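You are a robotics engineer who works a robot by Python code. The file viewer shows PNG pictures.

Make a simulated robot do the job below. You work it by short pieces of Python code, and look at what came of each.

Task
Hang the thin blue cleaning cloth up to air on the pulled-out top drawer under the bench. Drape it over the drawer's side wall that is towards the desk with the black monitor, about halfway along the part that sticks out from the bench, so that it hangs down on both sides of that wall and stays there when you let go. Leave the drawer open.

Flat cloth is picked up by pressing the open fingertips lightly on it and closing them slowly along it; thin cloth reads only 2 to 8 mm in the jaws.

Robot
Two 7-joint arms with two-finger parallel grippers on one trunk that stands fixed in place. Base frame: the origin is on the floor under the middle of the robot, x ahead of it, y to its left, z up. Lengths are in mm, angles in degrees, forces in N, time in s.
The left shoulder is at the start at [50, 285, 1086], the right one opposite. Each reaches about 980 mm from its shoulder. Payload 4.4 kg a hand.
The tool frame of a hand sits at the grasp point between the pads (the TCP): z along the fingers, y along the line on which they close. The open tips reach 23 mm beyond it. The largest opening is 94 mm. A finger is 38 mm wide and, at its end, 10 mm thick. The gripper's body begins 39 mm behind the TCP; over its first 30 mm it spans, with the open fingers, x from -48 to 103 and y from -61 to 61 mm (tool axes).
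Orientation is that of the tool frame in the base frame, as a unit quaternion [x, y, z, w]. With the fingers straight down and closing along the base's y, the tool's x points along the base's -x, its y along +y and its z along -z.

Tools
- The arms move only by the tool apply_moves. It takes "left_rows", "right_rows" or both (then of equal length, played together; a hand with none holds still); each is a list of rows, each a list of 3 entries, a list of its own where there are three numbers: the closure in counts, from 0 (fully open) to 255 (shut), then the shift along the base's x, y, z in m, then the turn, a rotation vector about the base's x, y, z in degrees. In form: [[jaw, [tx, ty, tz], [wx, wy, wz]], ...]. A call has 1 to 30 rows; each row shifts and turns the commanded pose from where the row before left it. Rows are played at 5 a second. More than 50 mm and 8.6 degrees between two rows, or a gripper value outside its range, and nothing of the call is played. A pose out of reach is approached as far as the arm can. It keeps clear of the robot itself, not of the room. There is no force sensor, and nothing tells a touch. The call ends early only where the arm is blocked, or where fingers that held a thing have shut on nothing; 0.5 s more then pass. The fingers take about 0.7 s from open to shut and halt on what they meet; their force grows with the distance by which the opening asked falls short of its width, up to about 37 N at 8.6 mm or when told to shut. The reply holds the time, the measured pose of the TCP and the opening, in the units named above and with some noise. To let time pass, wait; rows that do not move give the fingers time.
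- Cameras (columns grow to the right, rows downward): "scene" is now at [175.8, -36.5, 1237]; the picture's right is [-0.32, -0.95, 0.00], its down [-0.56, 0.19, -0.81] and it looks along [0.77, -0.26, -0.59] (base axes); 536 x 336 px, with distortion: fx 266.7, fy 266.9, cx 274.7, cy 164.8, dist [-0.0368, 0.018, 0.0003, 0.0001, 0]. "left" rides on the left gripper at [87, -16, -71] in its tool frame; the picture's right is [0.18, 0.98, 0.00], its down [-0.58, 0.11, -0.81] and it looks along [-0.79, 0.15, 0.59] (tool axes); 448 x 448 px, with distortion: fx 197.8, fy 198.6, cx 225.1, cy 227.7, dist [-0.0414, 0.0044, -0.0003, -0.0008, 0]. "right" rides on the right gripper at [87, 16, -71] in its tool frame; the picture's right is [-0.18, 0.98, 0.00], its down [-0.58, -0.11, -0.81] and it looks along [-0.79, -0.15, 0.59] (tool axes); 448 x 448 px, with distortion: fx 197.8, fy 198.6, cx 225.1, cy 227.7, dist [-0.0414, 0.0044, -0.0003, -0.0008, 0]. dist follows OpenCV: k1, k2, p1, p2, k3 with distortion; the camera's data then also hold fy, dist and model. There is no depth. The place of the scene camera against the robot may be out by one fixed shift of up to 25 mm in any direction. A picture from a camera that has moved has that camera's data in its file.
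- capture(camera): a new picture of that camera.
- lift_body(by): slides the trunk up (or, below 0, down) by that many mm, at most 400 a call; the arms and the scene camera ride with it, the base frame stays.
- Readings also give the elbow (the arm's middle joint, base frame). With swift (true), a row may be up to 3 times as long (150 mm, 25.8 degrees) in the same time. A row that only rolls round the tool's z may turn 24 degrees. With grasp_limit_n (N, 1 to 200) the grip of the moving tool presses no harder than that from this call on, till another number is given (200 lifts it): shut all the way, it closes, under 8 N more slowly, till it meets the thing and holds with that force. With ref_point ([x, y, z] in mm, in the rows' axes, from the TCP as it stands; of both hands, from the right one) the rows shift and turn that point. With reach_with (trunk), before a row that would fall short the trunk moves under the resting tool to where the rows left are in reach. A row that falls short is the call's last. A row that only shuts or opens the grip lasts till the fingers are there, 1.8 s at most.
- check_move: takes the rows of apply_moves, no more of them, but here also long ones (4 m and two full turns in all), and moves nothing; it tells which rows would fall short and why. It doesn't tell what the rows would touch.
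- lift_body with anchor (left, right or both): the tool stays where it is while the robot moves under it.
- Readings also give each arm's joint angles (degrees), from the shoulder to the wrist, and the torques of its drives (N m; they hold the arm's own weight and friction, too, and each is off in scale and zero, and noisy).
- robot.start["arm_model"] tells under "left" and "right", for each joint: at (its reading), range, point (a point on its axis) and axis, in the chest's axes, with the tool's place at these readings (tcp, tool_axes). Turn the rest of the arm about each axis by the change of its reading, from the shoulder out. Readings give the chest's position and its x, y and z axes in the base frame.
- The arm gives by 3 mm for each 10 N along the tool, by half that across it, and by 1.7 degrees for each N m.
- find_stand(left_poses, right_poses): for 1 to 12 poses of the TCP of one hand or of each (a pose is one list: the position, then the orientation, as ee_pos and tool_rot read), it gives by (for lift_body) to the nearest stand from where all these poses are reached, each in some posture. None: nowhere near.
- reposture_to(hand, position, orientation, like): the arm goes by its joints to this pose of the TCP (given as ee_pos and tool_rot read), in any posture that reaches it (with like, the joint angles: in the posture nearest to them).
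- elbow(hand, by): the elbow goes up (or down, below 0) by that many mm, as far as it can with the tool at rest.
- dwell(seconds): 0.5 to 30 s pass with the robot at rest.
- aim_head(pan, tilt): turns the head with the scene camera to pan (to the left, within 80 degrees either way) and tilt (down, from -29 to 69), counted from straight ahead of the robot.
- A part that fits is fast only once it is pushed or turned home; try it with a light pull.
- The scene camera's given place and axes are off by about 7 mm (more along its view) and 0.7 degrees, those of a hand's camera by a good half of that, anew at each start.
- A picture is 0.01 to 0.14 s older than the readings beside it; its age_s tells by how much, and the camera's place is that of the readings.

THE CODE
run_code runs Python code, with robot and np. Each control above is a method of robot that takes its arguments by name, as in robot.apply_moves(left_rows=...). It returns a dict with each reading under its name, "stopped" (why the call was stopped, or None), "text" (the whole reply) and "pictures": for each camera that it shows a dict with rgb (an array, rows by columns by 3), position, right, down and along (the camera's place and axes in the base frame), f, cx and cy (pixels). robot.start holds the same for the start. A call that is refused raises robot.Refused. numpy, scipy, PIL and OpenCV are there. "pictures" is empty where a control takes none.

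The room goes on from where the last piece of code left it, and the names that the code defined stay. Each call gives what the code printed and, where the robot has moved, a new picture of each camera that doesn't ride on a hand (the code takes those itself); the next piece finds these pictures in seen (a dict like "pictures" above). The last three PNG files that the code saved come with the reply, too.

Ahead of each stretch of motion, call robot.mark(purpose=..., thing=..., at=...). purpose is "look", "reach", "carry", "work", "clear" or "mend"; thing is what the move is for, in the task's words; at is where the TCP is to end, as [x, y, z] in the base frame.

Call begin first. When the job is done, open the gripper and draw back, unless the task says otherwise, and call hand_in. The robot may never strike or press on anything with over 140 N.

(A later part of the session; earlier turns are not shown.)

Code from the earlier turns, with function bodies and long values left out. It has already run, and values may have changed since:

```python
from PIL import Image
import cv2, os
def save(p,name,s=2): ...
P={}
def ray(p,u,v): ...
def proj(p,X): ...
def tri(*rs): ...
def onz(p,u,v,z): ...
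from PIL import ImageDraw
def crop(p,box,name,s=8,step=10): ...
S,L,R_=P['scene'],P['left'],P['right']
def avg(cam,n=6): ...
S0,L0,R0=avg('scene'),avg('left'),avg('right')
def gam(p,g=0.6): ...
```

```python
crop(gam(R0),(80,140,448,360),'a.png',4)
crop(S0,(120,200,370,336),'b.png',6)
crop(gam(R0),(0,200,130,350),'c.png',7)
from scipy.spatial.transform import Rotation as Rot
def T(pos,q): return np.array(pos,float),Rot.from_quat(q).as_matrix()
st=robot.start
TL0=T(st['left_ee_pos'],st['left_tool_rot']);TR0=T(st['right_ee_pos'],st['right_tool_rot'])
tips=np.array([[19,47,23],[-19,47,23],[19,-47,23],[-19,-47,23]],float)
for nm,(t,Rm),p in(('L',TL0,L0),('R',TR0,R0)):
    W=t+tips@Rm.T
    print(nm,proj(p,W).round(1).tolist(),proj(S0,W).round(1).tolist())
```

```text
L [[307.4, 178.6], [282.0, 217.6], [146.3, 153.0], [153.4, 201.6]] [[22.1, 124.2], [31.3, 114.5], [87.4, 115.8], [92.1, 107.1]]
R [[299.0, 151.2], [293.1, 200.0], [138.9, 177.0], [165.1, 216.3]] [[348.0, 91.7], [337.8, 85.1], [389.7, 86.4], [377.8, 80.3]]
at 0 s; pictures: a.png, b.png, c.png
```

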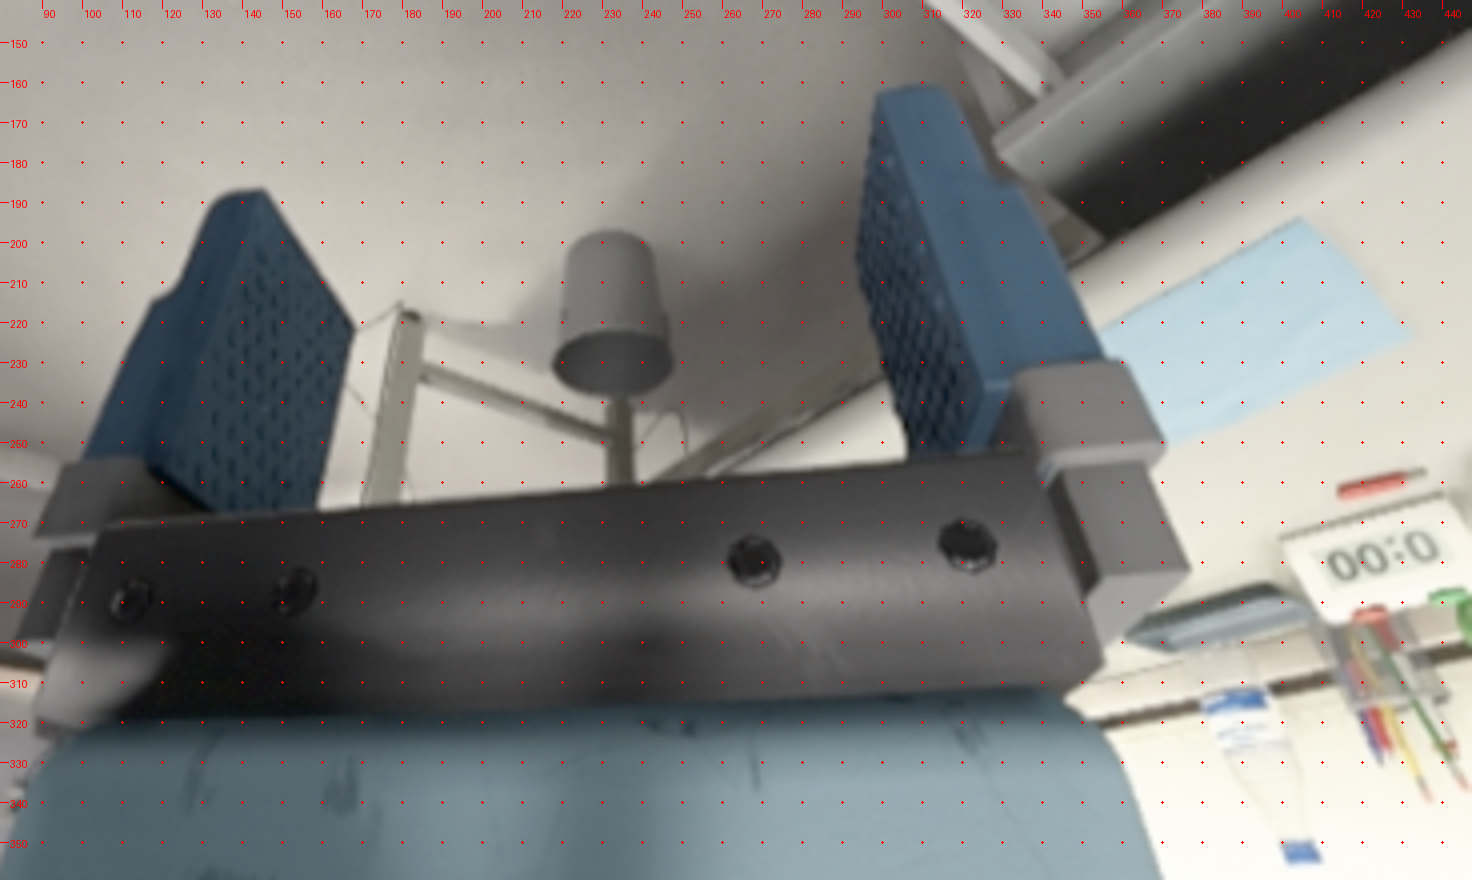

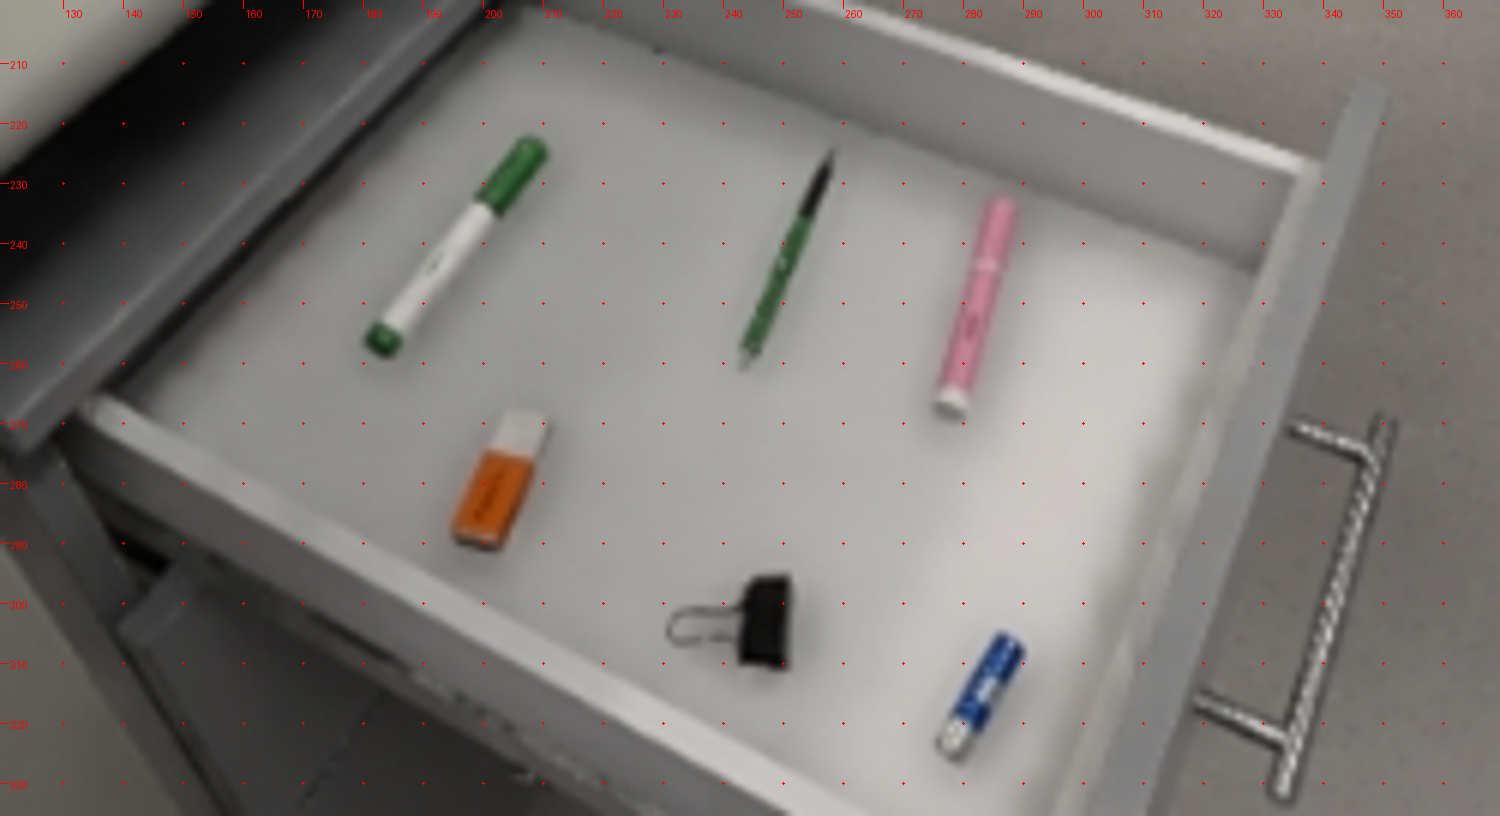

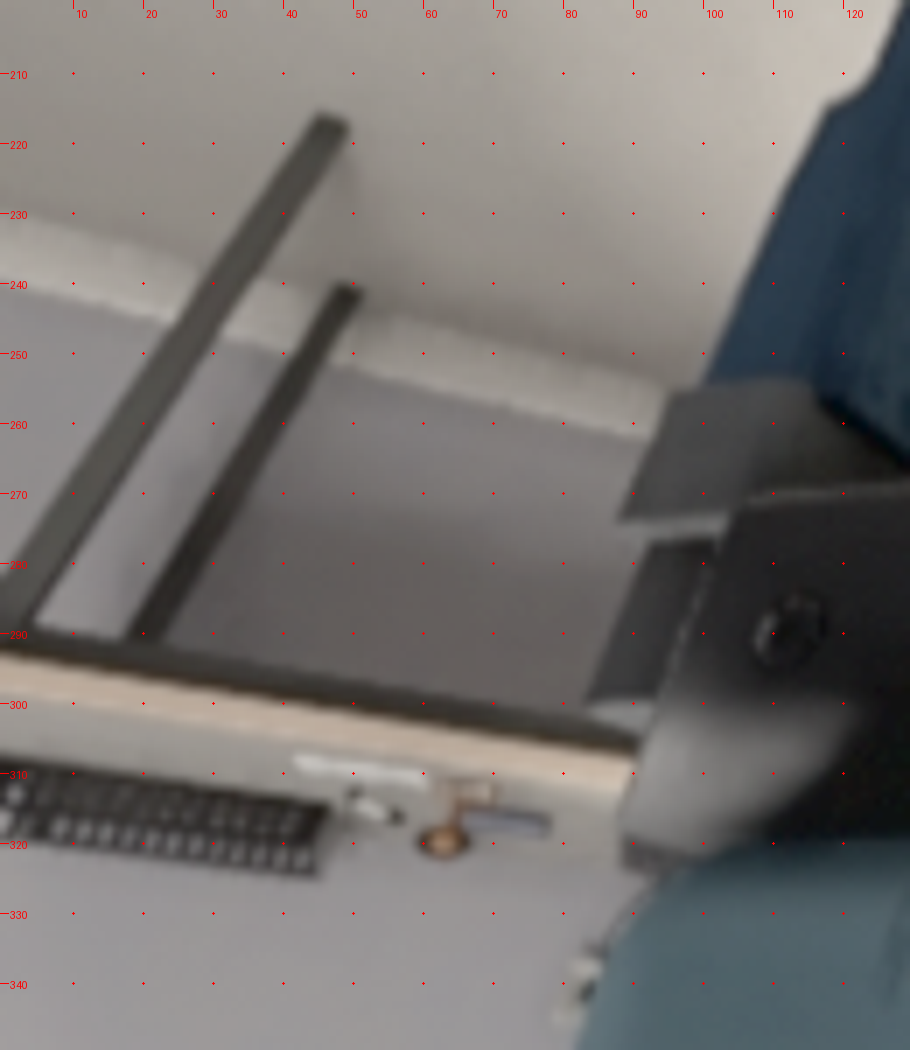

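```python
from scipy.optimize import least_squares
views={'S':dict(p=S0,cam='scene',T={'left':TL0,'right':TR0}),'L':dict(p=L0,cam='left',T={'left':TL0}),'R':dict(p=R0,cam='right',T={'right':TR0})}
obs={
'B':dict(S=(207.5,140.3),R=(404.5,193.5),L=(39.5,160)),
'A':dict(S=(161,128),R=(433.5,223.5)),
'C':dict(S=(238,115.5),L=(13.5,204.5)),
'scr':dict(S=(241.3,107.3),L=(19.5,221.5)),
'tw1':dict(S=(81.5,133.3),L=(232,236.5)),'tw2':dict(S=(89,134.7),L=(222.5,232.5)),'tw3':dict(S=(32.5,165.8),L=(287,199.3)),
'ob':dict(S=(71.3,160),L=(241.7,185.7)),'pt':dict(S=(113.5,129),L=(193.8,233.5)),
'pentip':dict(S=(258.5,223.5),R=(303,104),L=(55.3,47.5)),'penbg':dict(S=(254,235.5),R=(316,84.5),L=(60,27.5)),'penring':dict(S=(250,244),R=(326,70),L=(63.5,11.3)),
'pink':dict(S=(284,243.5),R=(286.3,59.5)),'m1':dict(S=(201,233.5),R=(375,97.5)),'m2':dict(S=(184.3,254),R=(408.3,66.5)),'er':dict(S=(204.3,274.7),R=(403.3,22)),
'wf':dict(S=(335.5,227.3),R=(220.5,58.5)),'fc1':dict(S=(345.5,212.3),R=(205,78)),'fc2':dict(S=(351,214),R=(197.5,72.5)),
'cab':dict(S=(226,168),R=(329,178)),
'leg1':dict(S=(457,145.3),R=(47,216)),'leg2':dict(S=(453.5,122),R=(49.3,240.3)),'foot':dict(S=(317.7,155.3),R=(182,217.3)),
'cap':dict(S=(111.7,19.5),R=(405,352.3)),'tr':dict(S=(119.7,77.3),R=(422,293)),'tg':dict(S=(105.7,81.3),R=(441.5,289)),'usb':dict(S=(141.3,103.3),R=(414,262.3)),
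}
ontable={'A':1,'B':1,'C':1,'scr':0,'tw1':2,'tw2':2}
onfloor=['leg1','leg2','foot']
# hand points: (view, hand, kind, sx, sy, uv)
hobs=[('S','left','tip',1,1,(13,139.5)),('S','left','tip',-1,1,(21.5,128.5)),('S','left','tip',1,-1,(81.5,128.7)),
('S','right','tip',1,1,(345.5,102.5)),('S','right','tip',1,-1,(388,96.5)),('S','right','tip',-1,-1,(377,90)),
('L','left','tip',1,1,(306.5,178.5)),('L','left','tip',-1,1,(283.5,214.5)),('L','left','tip',1,-1,(151.7,153.7)),('L','left','tip',-1,-1,(157.3,198.5)),
('R','right','tip',1,1,(298.7,162.5)),('R','right','tip',-1,1,(293.3,206)),('R','right','tip',1,-1,(145.3,186.5)),('R','right','tip',-1,-1,(168.3,222)),
('L','left','s1',1,-1,(129.5,263.5)),('L','left','s2',1,-1,(183.2,268)),('L','left','s2',1,1,(298.5,276.7)),('L','left','s1',1,1,(339.7,279.7)),
('R','right','s1',1,-1,(112.3,289.5)),('R','right','s2',1,-1,(153,287)),('R','right','s2',1,1,(268,279.5)),('R','right','s1',1,1,(321.5,275.7)),
('S','left','s1',1,-1,(53.7,90)),('S','left','s2',1,-1,(39.5,91.3)),('S','right','s1',1,1,(359.5,64)),('S','right','s2',1,1,(368.3,63))]
cams=['scene','left','right']
def corr(p,c):
    Rc=np.array([p['right'],p['down'],p['along']]).T
    q=dict(p); q['position']=np.array(p['position'])+Rc@c[:3]
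    R2=Rc@Rot.from_rotvec(np.radians(c[3:])).as_matrix()
    q['right'],q['down'],q['along']=R2.T
    return q
def BA(verbose=True):
    global CAL,PT,ZT
    names=list(obs)
    X0=[tri(*[ray(views[v]['p'],*uv) for v,uv in obs[n].items()])[0] for n in names]
    x0=np.r_[np.zeros(18),880,17,46,22,30,35,18,-48,np.ravel(X0)]
    def res(x,lab=None):
        C={c:x[6*i:6*i+6] for i,c in enumerate(cams)};zt=x[18];tx,ty,tz,sx,y1,y2,sz=x[19:26];X=dict(zip(names,x[26:].reshape(-1,3)))
        V={k:corr(v['p'],C[v['cam']]) for k,v in views.items()}
        r=[]
        for n in names:
            for v,uv in obs[n].items():
                e=(proj(V[v],X[n])[0]-uv); r+=list(e/0.6)
                if lab is not None: lab.append((n,v,e.round(1)))
            if n in ontable: r.append((X[n][2]-zt-ontable[n])/1.)
            if n in onfloor: r.append(X[n][2]/5)
        for v,h,k,a,b,uv in hobs:
            l={'tip':[a*tx,b*ty,tz],'s1':[sx,b*y1,sz],'s2':[sx,b*y2,sz]}[k]
            t,Rm=views[v]['T'][h]
            e=proj(V[v],t+Rm@l)[0]-uv; r+=list(e/0.8)
            if lab is not None: lab.append((k+h,v,e.round(1)))
        r+=list(C['scene'][:3]/15)+list(C['scene'][3:]/0.5)
        for c in('left','right'): r+=list(C[c][:3]/2.8)+list(C[c][3:]/0.3)
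        r+=[(tx-18)/1.5,(ty-47)/.7,(tz-22.5)/1.]
        return np.array(r)
    s=least_squares(res,x0,loss='soft_l1',f_scale=2)
    x=s.x;cov=np.linalg.inv(s.jac.T@s.jac);sd=np.sqrt(np.diag(cov))
    CAL={c:x[6*i:6*i+6] for i,c in enumerate(cams)};ZT=x[18];PT=dict(zip(names,x[26:].reshape(-1,3)))
    for i,c in enumerate(cams): print(c,CAL[c].round(2),sd[6*i:6*i+6].round(2))
    print('table',ZT,sd[18],'hand',x[19:26].round(1),'cost',s.cost)
    lab=[];res(x,lab);print([l for l in lab if np.abs(l[2]).max()>1])
    if verbose:
        for i,n in enumerate(names): print(n,PT[n].round(1),sd[26+3*i:29+3*i].round(1))
BA()
```

```text
scene [ -0.56 -25.05   6.91  -0.32   0.57   0.25] [1.75 1.99 1.07 0.2  0.15 0.09]
left [-1.75  1.22 -4.86 -0.36  0.07 -0.07] [0.31 0.91 1.16 0.22 0.13 0.12]
right [-0.69 -3.35 -5.25  0.2  -0.35 -0.03] [0.33 0.9  1.16 0.21 0.15 0.1 ]
table 896.1877877434596 1.9654534282491718 hand [ 18.1  47.4  22.9  25.6  39.   21.3 -47. ] cost 23.716363951511124
[('pentip', 'L', array([-0.5,  1.1]))]
B [811.  -74.4 897.2] [1.6 0.9 1.8]
A [922.   40.4 897.2] [3.  1.7 2.1]
C [ 928.  -180.7  897. ] [2.9 2.  2.1]
scr [ 986.5 -204.9  896. ] [3.5 2.2 2.1]
tw1 [954.9 245.6 898.3] [3.9 1.6 2.2]
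tw2 [941.8 223.2 898.5] [3.6 1.5 2.2]
tw3 [811.3 309.2 907.6] [4.6 3.  4.1]
ob [785.9 223.  920.3] [3.3 1.5 3.2]
pt [944.5 161.8 905.9] [6.6 1.4 4.2]
pentip [ 764.6 -186.3  584.1] [2.5 1.3 3.3]
penbg [ 725.4 -159.4  584.3] [2.3 1.2 3.1]
penring [ 697.9 -140.6  585.7] [2.2 1.2 3. ]
pink [ 659.3 -235.6  593.1] [2.5 1.3 4.2]
m1 [776.9  -5.6 593.8] [3.1 1.9 4.2]
m2 [718.9  49.4 591.5] [2.8 1.9 3.8]
er [635.7   2.8 588.6] [2.4 1.7 3.7]
wf [ 617.7 -377.   657.1] [2.1 1.5 4.1]
fc1 [ 634.8 -412.   690.6] [2.2 1.7 4.2]
fc2 [ 623.2 -423.6  690.7] [2.1 1.7 4.2]
cab [ 924.9 -125.8  710.9] [4.8 1.9 4.7]
leg1 [ 1.5517e+03 -2.2492e+03 -1.0000e-01] [11.9 15.   5. ]
leg2 [ 1908.9 -2606.5    -0. ] [16.  19.8  5. ]
foot [ 1.8138e+03 -9.9590e+02 -4.0000e-01] [12.7  7.8  5. ]
cap [1506.5  176.7 1103.2] [10.1  3.7  3.8]
tr [1241.   163.8  955.7] [6.7 3.1 3.4]
tg [1210.4  203.5  956.5] [6.1 3.  3.3]
usb [1117.9  101.6  900.2] [5.4 2.6 3.3]
at 0 s; pictures: none, as the robot has not moved
```

```python
Sc,Lc,Rc=corr(S0,CAL['scene']),corr(L0,CAL['left']),corr(R0,CAL['right'])
print('cloth',[onz(Sc,*c,ZT+1) for c in [(161,128),(207.5,140.3),(238,115.5),(194.5,105.5)]])
for z in (650,657,664):
    print(z,'S',onz(Sc,216,185,z),onz(Sc,335.5,227.3,z),'R',onz(Rc,340,161,z),onz(Rc,220.5,58.5,z),'L',onz(Lc,0,45.5,z),onz(Lc,61,96,z))
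print('wall edges R',onz(Rc,280,105.3,657),onz(Rc,276,109.5,657))
print('bench edge S',[onz(Sc,*c,ZT-15) for c in [(150,204),(200,163),(289,90)]])
print('bench edge L',[onz(Lc,*c,ZT-5) for c in [(0,195),(62,97),(129,2)]])
print('cab',onz(Sc,226,168,711),onz(Sc,121,270,711))
print('floor edge',onz(Sc,329,244.5,580),onz(Sc,207,200.5,580))
```

```text
cloth [array([921. ,  40.3, 897.2]), array([810.6, -74.1, 897.2]), array([ 926.7, -181.1,  897.2]), array([1046. ,  -63.7,  897.2])]
650 S [925.6 -83.  650. ] [ 623.3 -380.5  650. ] R [917.7 -77.9 650. ] [ 619.  -377.7  650. ] L [ 755.7 -249.9  650. ] [ 833.8 -170.4  650. ]
657 S [917.1 -82.6 657. ] [ 618.3 -376.6  657. ] R [912.1 -81.7 657. ] [ 617.5 -377.2  657. ] L [ 753.4 -244.   657. ] [ 830.4 -165.7  657. ]
664 S [908.6 -82.1 664. ] [ 613.3 -372.6  664. ] R [906.5 -85.4 664. ] [ 616.1 -376.8  664. ] L [ 751.1 -238.2  664. ] [ 826.9 -160.9  664. ]
wall edges R [ 727.8 -259.5  657. ] [ 735.6 -268.6  657. ]
bench edge S [array([630.6,  65.6, 881.2]), array([738.6, -44.3, 881.2]), array([1113. , -421.6,  881.2])]
bench edge L [array([ 911.2, -197. ,  891.2]), array([717.3,  -6.5, 891.2]), array([626.2,  83.9, 891.2])]
cab [ 928.9 -125.2  711. ] [627.7 172.1 711. ]
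floor edge [ 620.1 -367.3  580. ] [935. -43. 580.]
at 0 s; pictures: none, as the robot has not moved
```

```python
U=np.array([1,-1,0])/2**.5;V=np.array([1,1,0])/2**.5;Z=np.array([0,0,1.])
def W(u,v,z): return u*U+v*V+z*Z
def uvz(X): X=np.array(X,float); return np.stack([X@U,X@V,X@Z],-1).round(1)
def ori(th):
    t=np.radians(th); z=np.sin(t)*V-np.cos(t)*Z; x=np.cos(t)*V+np.sin(t)*Z
    return Rot.from_matrix(np.array([x,np.cross(z,x),z]).T)
def tcp_for(corner,th): return corner-ori(th).apply([-18.5,0,23])
def jaw(w): return int(round(255*(1-w/94)))
def mkrows(p0,r0,ps,rs,js):
    rows=[]
    for p,r,j in zip(ps,rs,js):
        rows.append([int(round(j)),[float(a) for a in (p-p0)/1000],[float(a) for a in np.degrees((r*r0.inv()).as_rotvec())]]);p0,r0=p,r
    return rows
cp=np.array(st['right_ee_pos']);cr=Rot.from_quat(st['right_tool_rot'])
for th in (16,19,21,23,25):
    g=tcp_for(W(653,592,897),th)
    r=robot.check_move(right_rows=mkrows(cp,cr,[g+[0,0,50],g],[ori(th)]*2,[jaw(44)]*2))
    print(th,g.round(1),r['text'])
```

```text
16 [888.4 -35.  924.2] right hand would fall short: row 1, 2 (row 1: joint 4 at its end (1 is at the shoulder); short by 25.0 mm and 7.0 degrees; no clear posture reaches the last pose from here; with reach_with the robot looks for a place from which the rows are in reach)
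19 [887.4 -36.1 924.8] right hand would fall short: row 1, 2 (row 1: joint 4 at its end (1 is at the shoulder); short by 13.0 mm and 4.0 degrees; no clear posture reaches the last pose from here; it does with the tool turned by [1.0, -29.0, -7.0] degrees about the base axes; with reach_with the robot looks for a place from which the rows are in reach)
21 [886.7 -36.7 925.1] right hand would fall short: row 1, 2 (row 1: joint 4 at its end (1 is at the shoulder); short by 4.0 mm and 1.0 degrees; no clear posture reaches the last pose from here; it does with the tool turned by [1.0, -29.0, -8.0] degrees about the base axes; with reach_with the robot looks for a place from which the rows are in reach)
23 [886.  -37.4 925.4] every row is in reach
25 [885.3 -38.2 925.7] every row is in reach
at 0 s; pictures: scene
```

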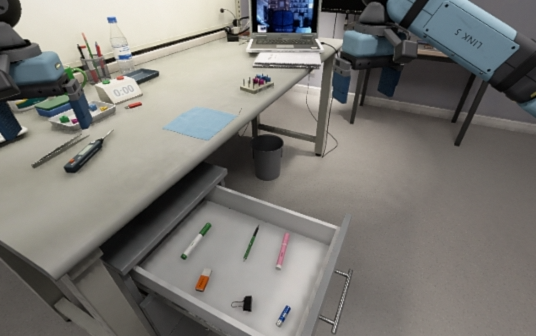

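```python
from scipy.spatial.transform import Slerp
def ease(n):
    s=np.arange(1,n+1)/n; return 3*s**2-2*s**3
def bez(pts,s):
    pts=[np.array(p,float) for p in pts]
    while len(pts)>1: pts=[a*(1-s)+b*s for a,b in zip(pts[:-1],pts[1:])]
    return pts[0]
cj=0
def plan(ctrl,r1,j1,n):
    s=ease(n); sl=Slerp([0,1],Rot.concatenate([cr,r1]))
    return [bez([cp]+list(ctrl),a) for a in s],[sl(min(a,1)) for a in s],[cj+(j1-cj)*a for a in s]
def play(ps,rs,js,**k):
    global cp,cr,cj,last
    last=robot.apply_moves(right_rows=mkrows(cp,cr,ps,rs,js),**k)
    cp,cr,cj=np.array(ps[-1]),rs[-1],int(round(js[-1]))
    print('stopped',last['stopped'],'t',last['time'],'cmd',uvz(cp),'meas',uvz(last['right_ee_pos']),'roterr',np.degrees((Rot.from_quat(last['right_tool_rot'])*cr.inv()).as_rotvec()).round(2),'w',last['right_gripper_width'])
    print(' q',last['right_joint angles'],'tq',last['right_joint torques'],'chest',last['chest position'])
    return last
TH=25
G=tcp_for(W(653,592,897),TH)
pre=G+W(0,-10,50)
pl=plan([pre+W(0,-60,100),pre],ori(TH),jaw(44),26)
c=robot.check_move(right_rows=mkrows(cp,cr,*pl))['text'];print(c)
if c.startswith('every'):
    robot.mark(purpose='reach',thing='thin blue cleaning cloth',at=G.round(1).tolist())
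    play(*pl)
    S1,R1,L1=avg('scene'),avg('right'),avg('left');st1=last
    save(R1,'a.png',2.5);save(S1,'b.png',3);save(L1,'c.png',2)
```

```text
every row is in reach
stopped None t 5.9 cmd [653.  589.  975.7] meas [652.9 589.3 976.3] roterr [ 0.19 -0.2   0.19] w 42.8
 q [90.1, 0.3, -80.5, 29.5, -90.9, 70.5, -17.4] tq [34.75, 2.04, 4.15, 1.42, 0.15, -0.62, 0.17] chest [-0.5, -1.2, 1087.8]
at 6 s; pictures: scene, a.png, b.png, c.png
```

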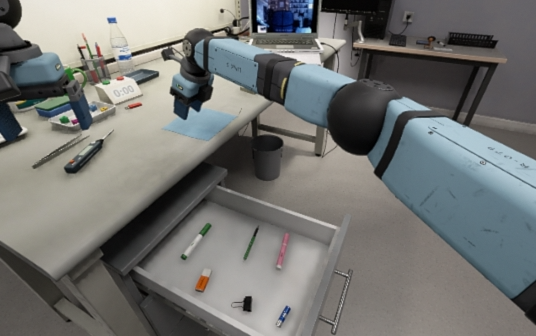

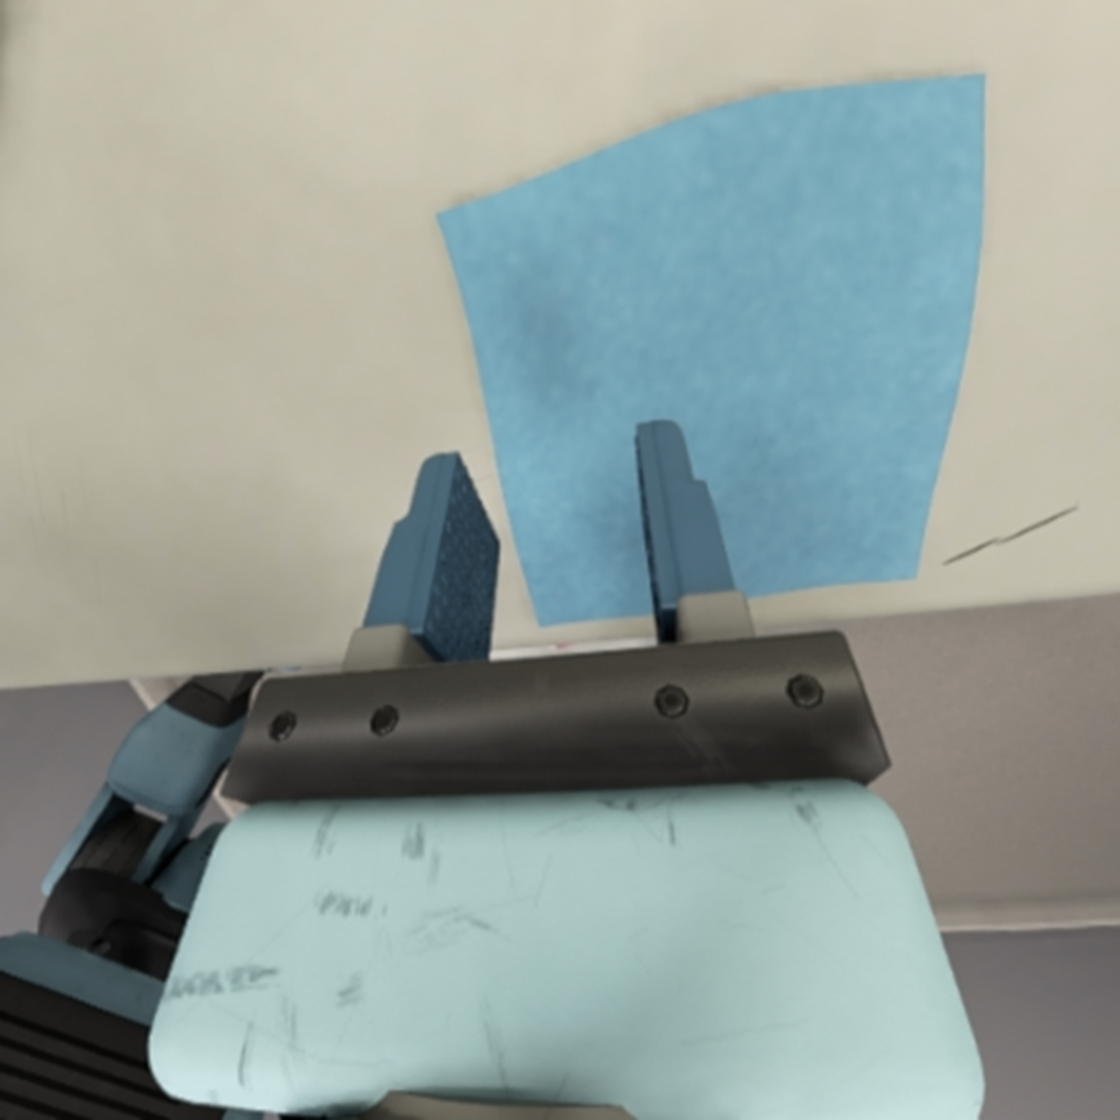

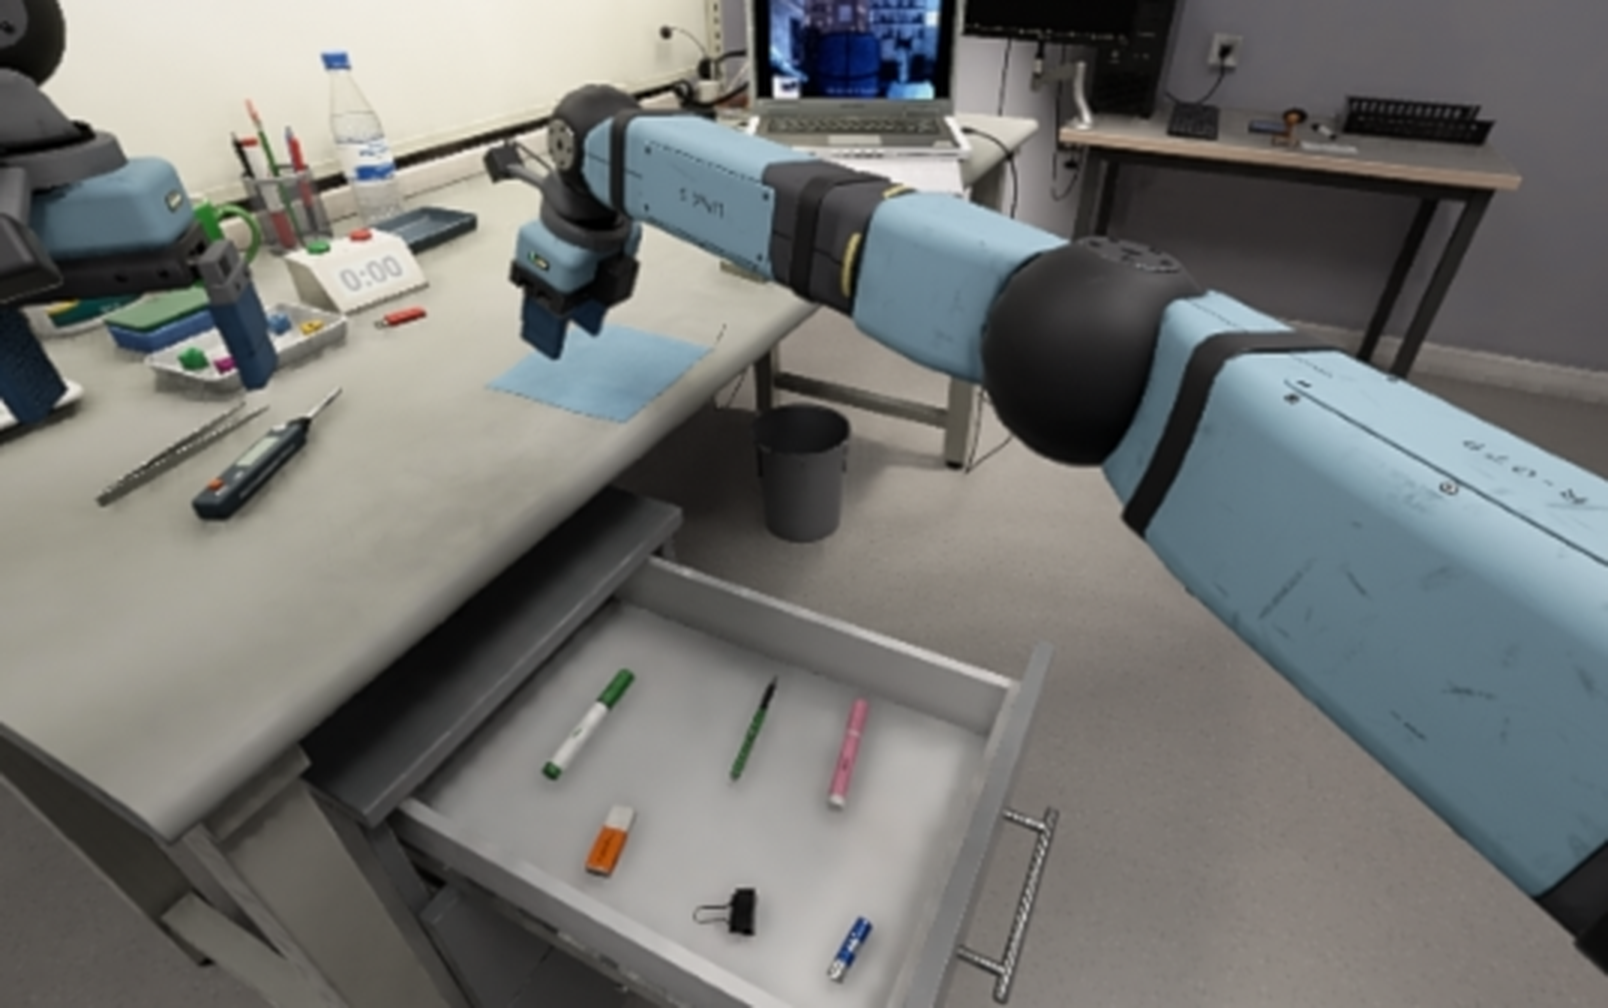

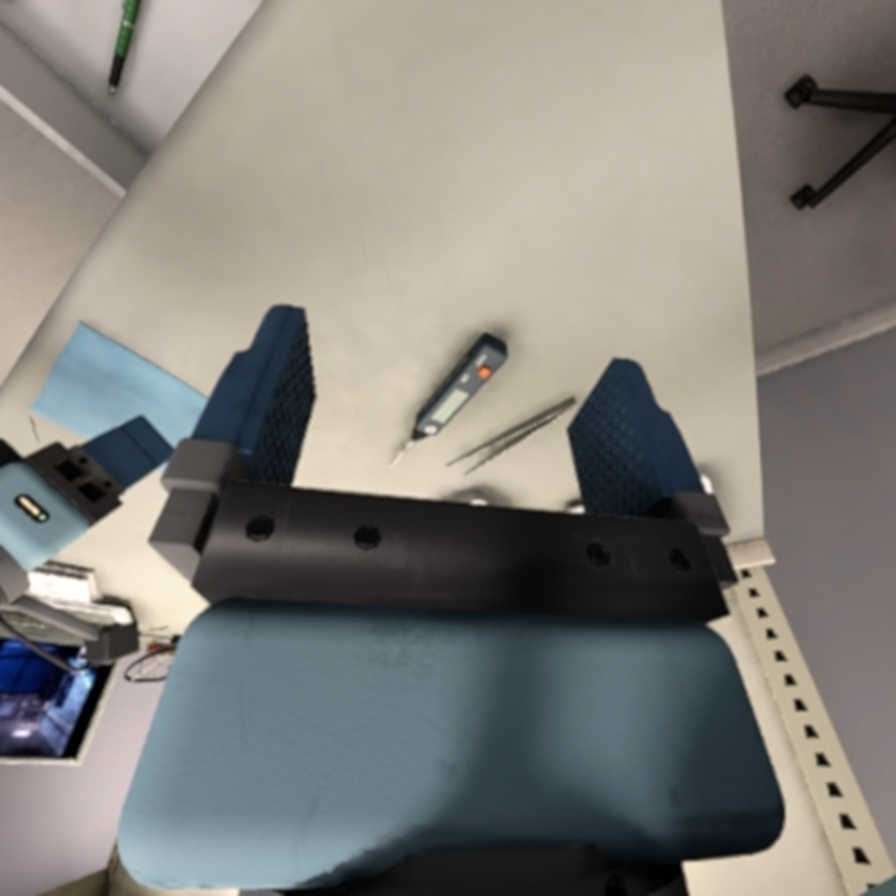

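```python
def px(x,y,s=2.5): return ((x+.5)/s-.5,(y+.5)/s-.5)
views['R1']=dict(p=R1,cam='right',T={'right':T(st1['right_ee_pos'],st1['right_tool_rot'])})
obs['A']['R1']=px(436,213);obs['B']['R1']=px(538,626);obs['C']['R1']=px(917,577);obs['scr']['R1']=px(1077,507)
obs['scr2']=dict(L=(14.7,207.5),R1=px(943,564))
ontable['scr2']=0
BA(False)
for n in ('A','B','C','scr','wf','pentip'): print(n,uvz(PT[n]))
R1c=corr(R1,CAL['right'])
print([uvz(onz(R1c,*px(*c),ZT+1)) for c in [(436,213),(467,320),(487,410),(510,520),(538,626),(917,577),(972,330),(985,73),(770,95)]])
crop(gam(L1),(0,150,120,270),'a.png',8)
t,Rm=views['R1']['T']['right']
print(proj(corr(L1,CAL['left']),t+np.array([[18,-21.4,23],[-18,-21.4,23],[18,21.4,23],[-18,21.4,23]])@Rm.T))
```

```text
scene [  3.57 -25.9    7.51  -0.32   0.17   0.17] [1.4  1.75 1.06 0.17 0.11 0.08]
left [-1.9   2.03 -6.   -0.24  0.16 -0.06] [0.25 0.85 1.06 0.18 0.08 0.11]
right [-1.4  -2.8  -6.54  0.16  0.1  -0.16] [0.27 0.85 1.07 0.17 0.09 0.09]
table 899.030068065581 1.5869508311593394 hand [ 18.3  47.7  22.4  25.8  39.2  21.5 -48. ] cost 34.12815537780311
[('B', 'R1', array([1.1, 0.6])), ('pentip', 'L', array([-0.5,  1.1])), ('tipright', 'R', array([-0.7, -1.2]))]
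A [617.9 678.2 900.5]
B [621.9 520.9 899.8]
C [780.  528.3 899.5]
scr [835.1 551.9 898.9]
wf [701.8 171.2 660.4]
pentip [669.2 409.  588.2]
[array([617.6, 678.4, 900. ]), array([619.8, 647.2, 900. ]), array([619.8, 617.2, 900. ]), array([619.1, 574. , 900. ]), array([620.8, 522.1, 900. ]), array([779.7, 528.6, 900. ]), array([782.8, 620.1, 900. ]), array([775. , 685.6, 900. ]), array([718.1, 689.5, 900. ])]
[[ 83.66651988 229.04998694]
 [ 66.32805263 210.51132211]
 [ 71.66566347 237.40236977]
 [ 55.04207647 220.36695258]]
at 6 s; pictures: a.png
```

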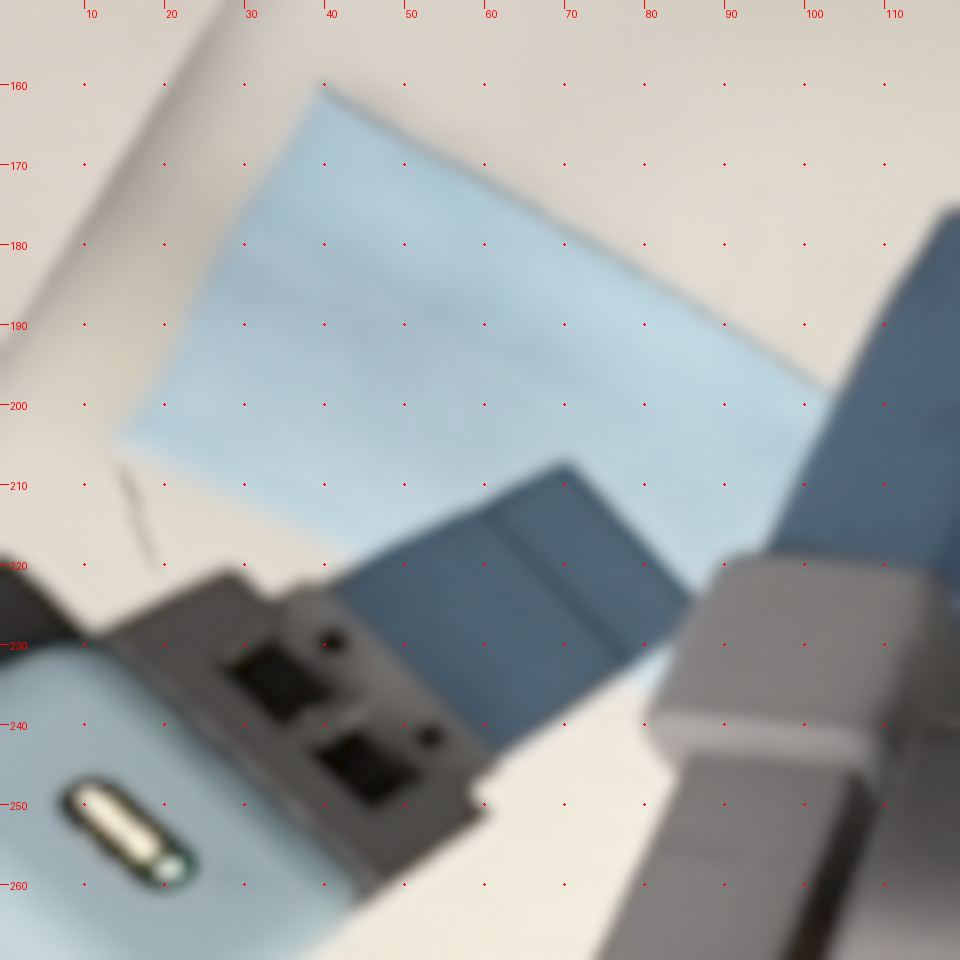

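```python
G=tcp_for(W(650,593,899),TH)
robot.mark(purpose='reach',thing='thin blue cleaning cloth',at=G.round(1).tolist())
play(*plan([G+W(0,0,15),G],ori(TH),cj,7))
S2,R2,L2=avg('scene'),avg('right'),avg('left');st2=last
save(R2,'a.png',2.5);crop(gam(L2),(0,140,120,260),'b.png',8);crop(S2,(140,70,260,150),'c.png',8)
```

```text
stopped None t 7.5 cmd [650.  600.  927.7] meas [648.3 599.8 930. ] roterr [ 0.08 -0.24  0.17] w 42.8
 q [87.2, -2.7, -80.8, 24.3, -91.2, 67.4, -20.2] tq [30.73, 1.17, 2.25, 0.91, 0.08, -0.4, 0.06] chest [-0.9, -1.1, 1087.9]
at 8 s; pictures: scene, a.png, b.png, c.png
```

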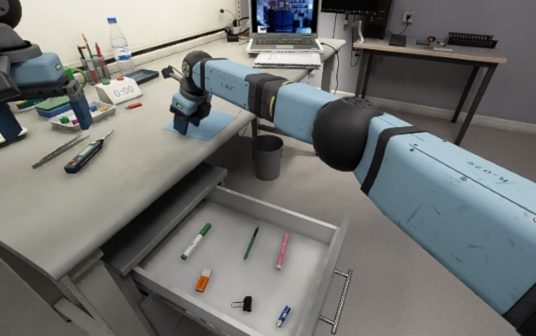

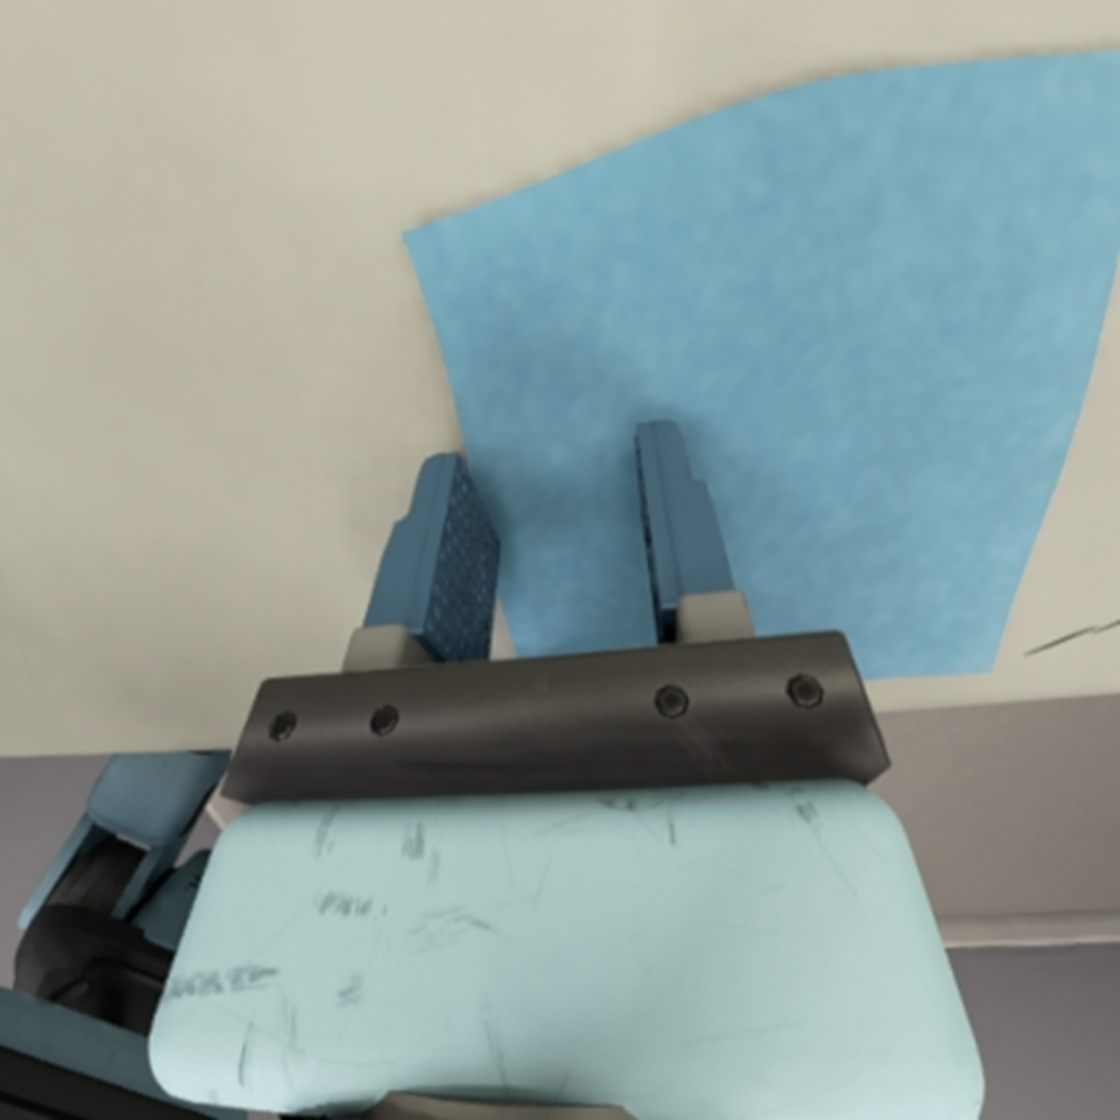

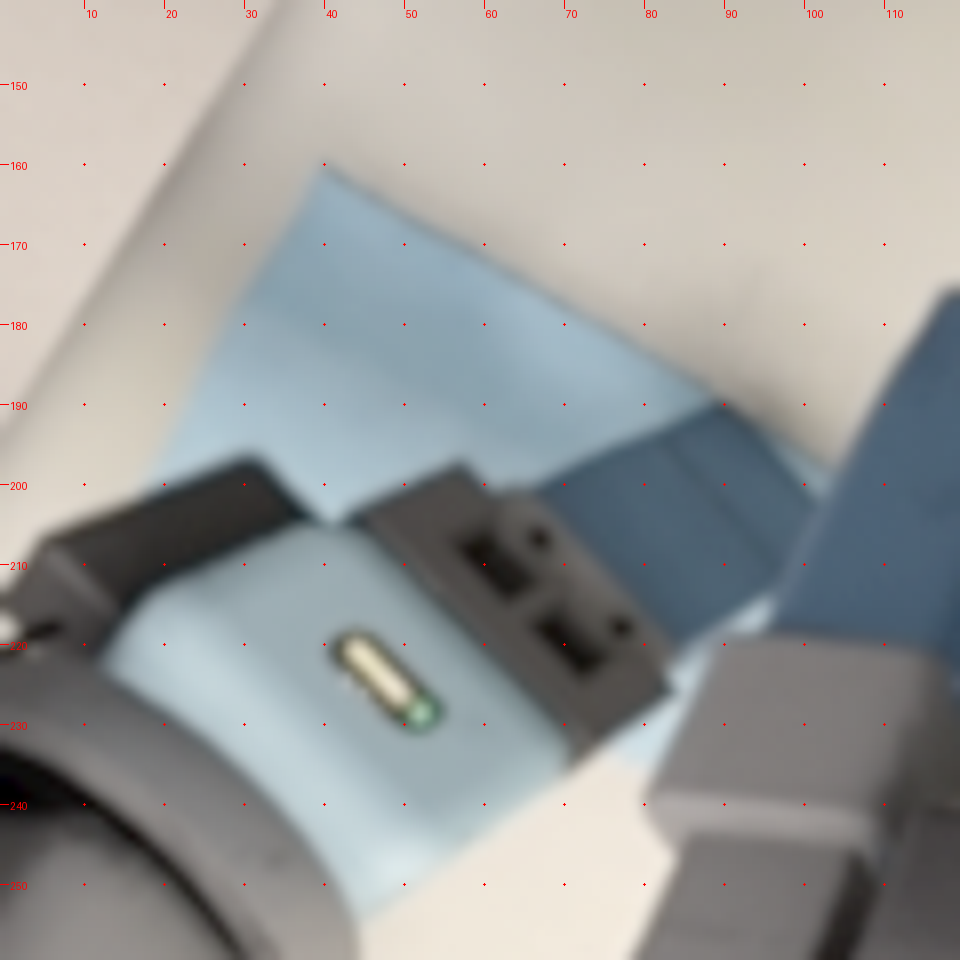

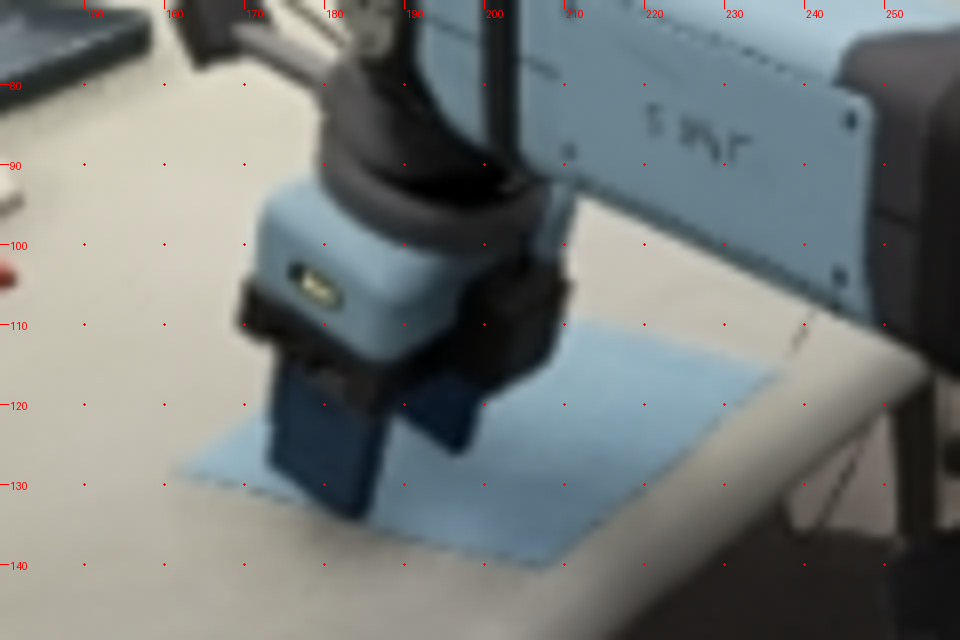

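```python
js=np.linspace(cj,255,10)[1:]
play([cp]*len(js),[cr]*len(js),js)
S3,R3,L3=avg('scene'),avg('right'),avg('left');st3=last
save(R3,'a.png',2.5);crop(gam(L3),(0,140,120,260),'b.png',8);crop(S3,(140,70,260,150),'c.png',8)
```

```text
stopped None t 20.7 cmd [650.  600.  927.7] meas [648.5 600.1 929.9] roterr [ 0.29 -0.15  0.22] w 8.1
 q [87.3, -3.0, -80.8, 23.7, -91.0, 67.5, -20.5] tq [30.83, 1.58, 2.65, 1.66, 0.11, -0.36, 0.14] chest [-0.9, -1.1, 1087.8]
at 21 s; pictures: scene, a.png, b.png, c.png
```

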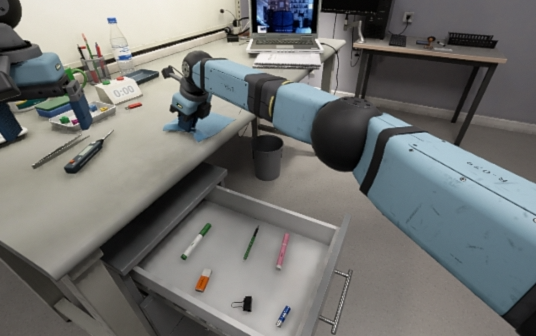

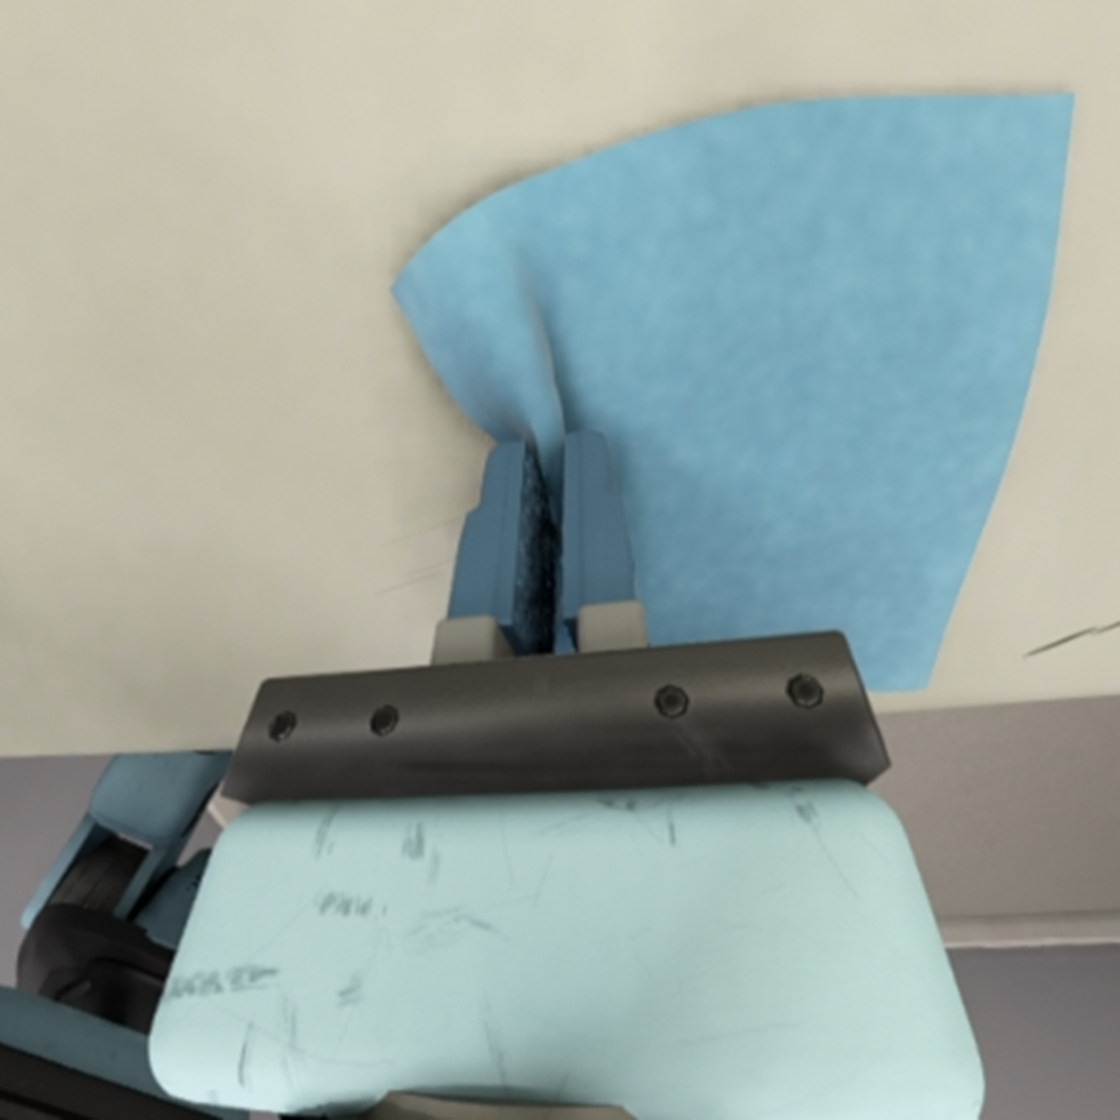

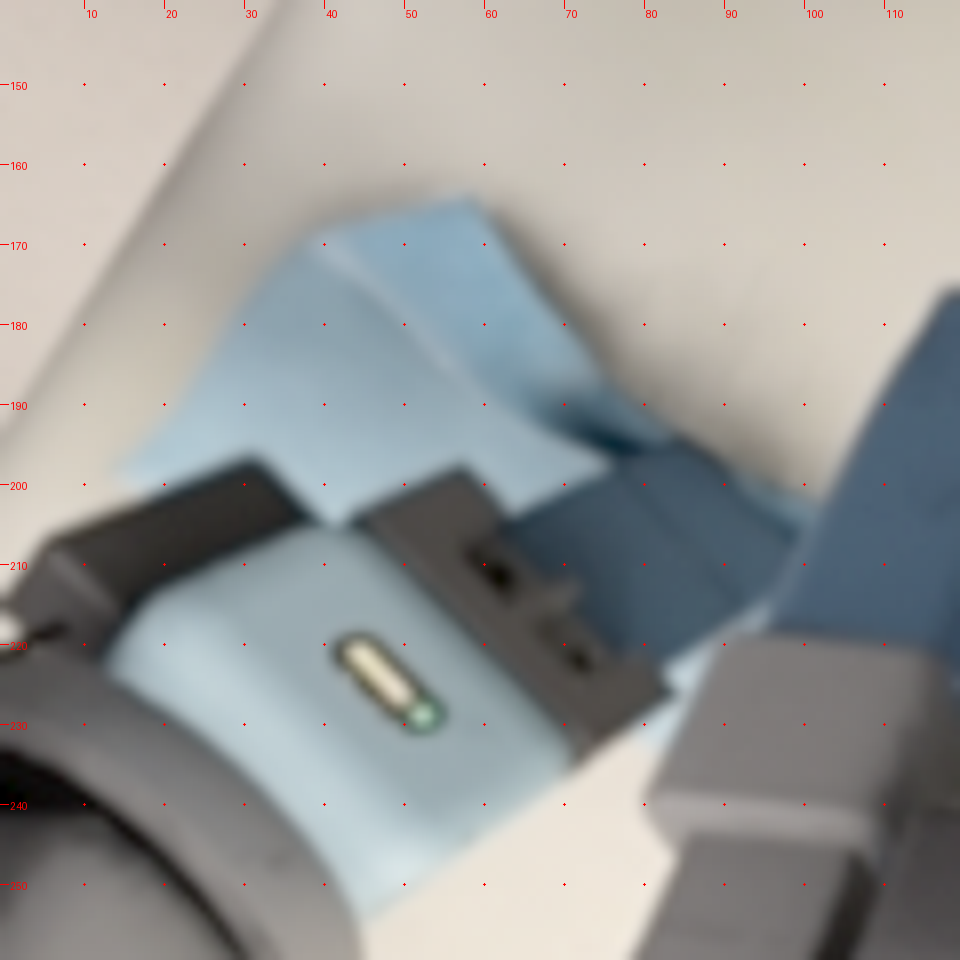

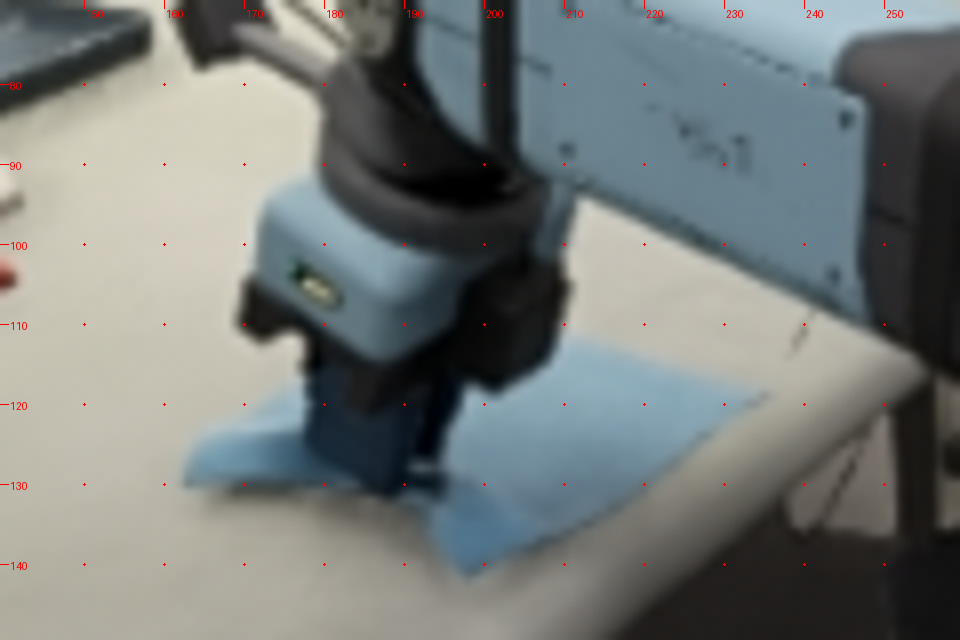

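```python
up=W(672,555,1075)
pl=plan([W(655,592,1020),up],ori(TH),255,12)
c=robot.check_move(right_rows=mkrows(cp,cr,*pl))['text'];print(c)
if c.startswith('every'):
    robot.mark(purpose='carry',thing='thin blue cleaning cloth',at=up.round(1).tolist())
    play(*pl)
    S4,R4,L4=avg('scene'),avg('right'),avg('left');st4=last
    save(R4,'a.png',2);save(L4,'b.png',2);crop(S4,(140,30,280,150),'c.png',8)
```

```text
every row is in reach
stopped None t 23.4 cmd [ 672.  555. 1075.] meas [ 670.9  555.5 1074.7] roterr [ 0.14 -0.09  0.2 ] w 8.1
 q [96.7, 5.2, -79.0, 34.1, -88.8, 77.8, -16.2] tq [33.55, 1.44, 4.7, 1.15, 0.13, -0.59, 0.18] chest [-0.5, -1.2, 1087.8]
at 27 s; pictures: scene, a.png, b.png, c.png
```

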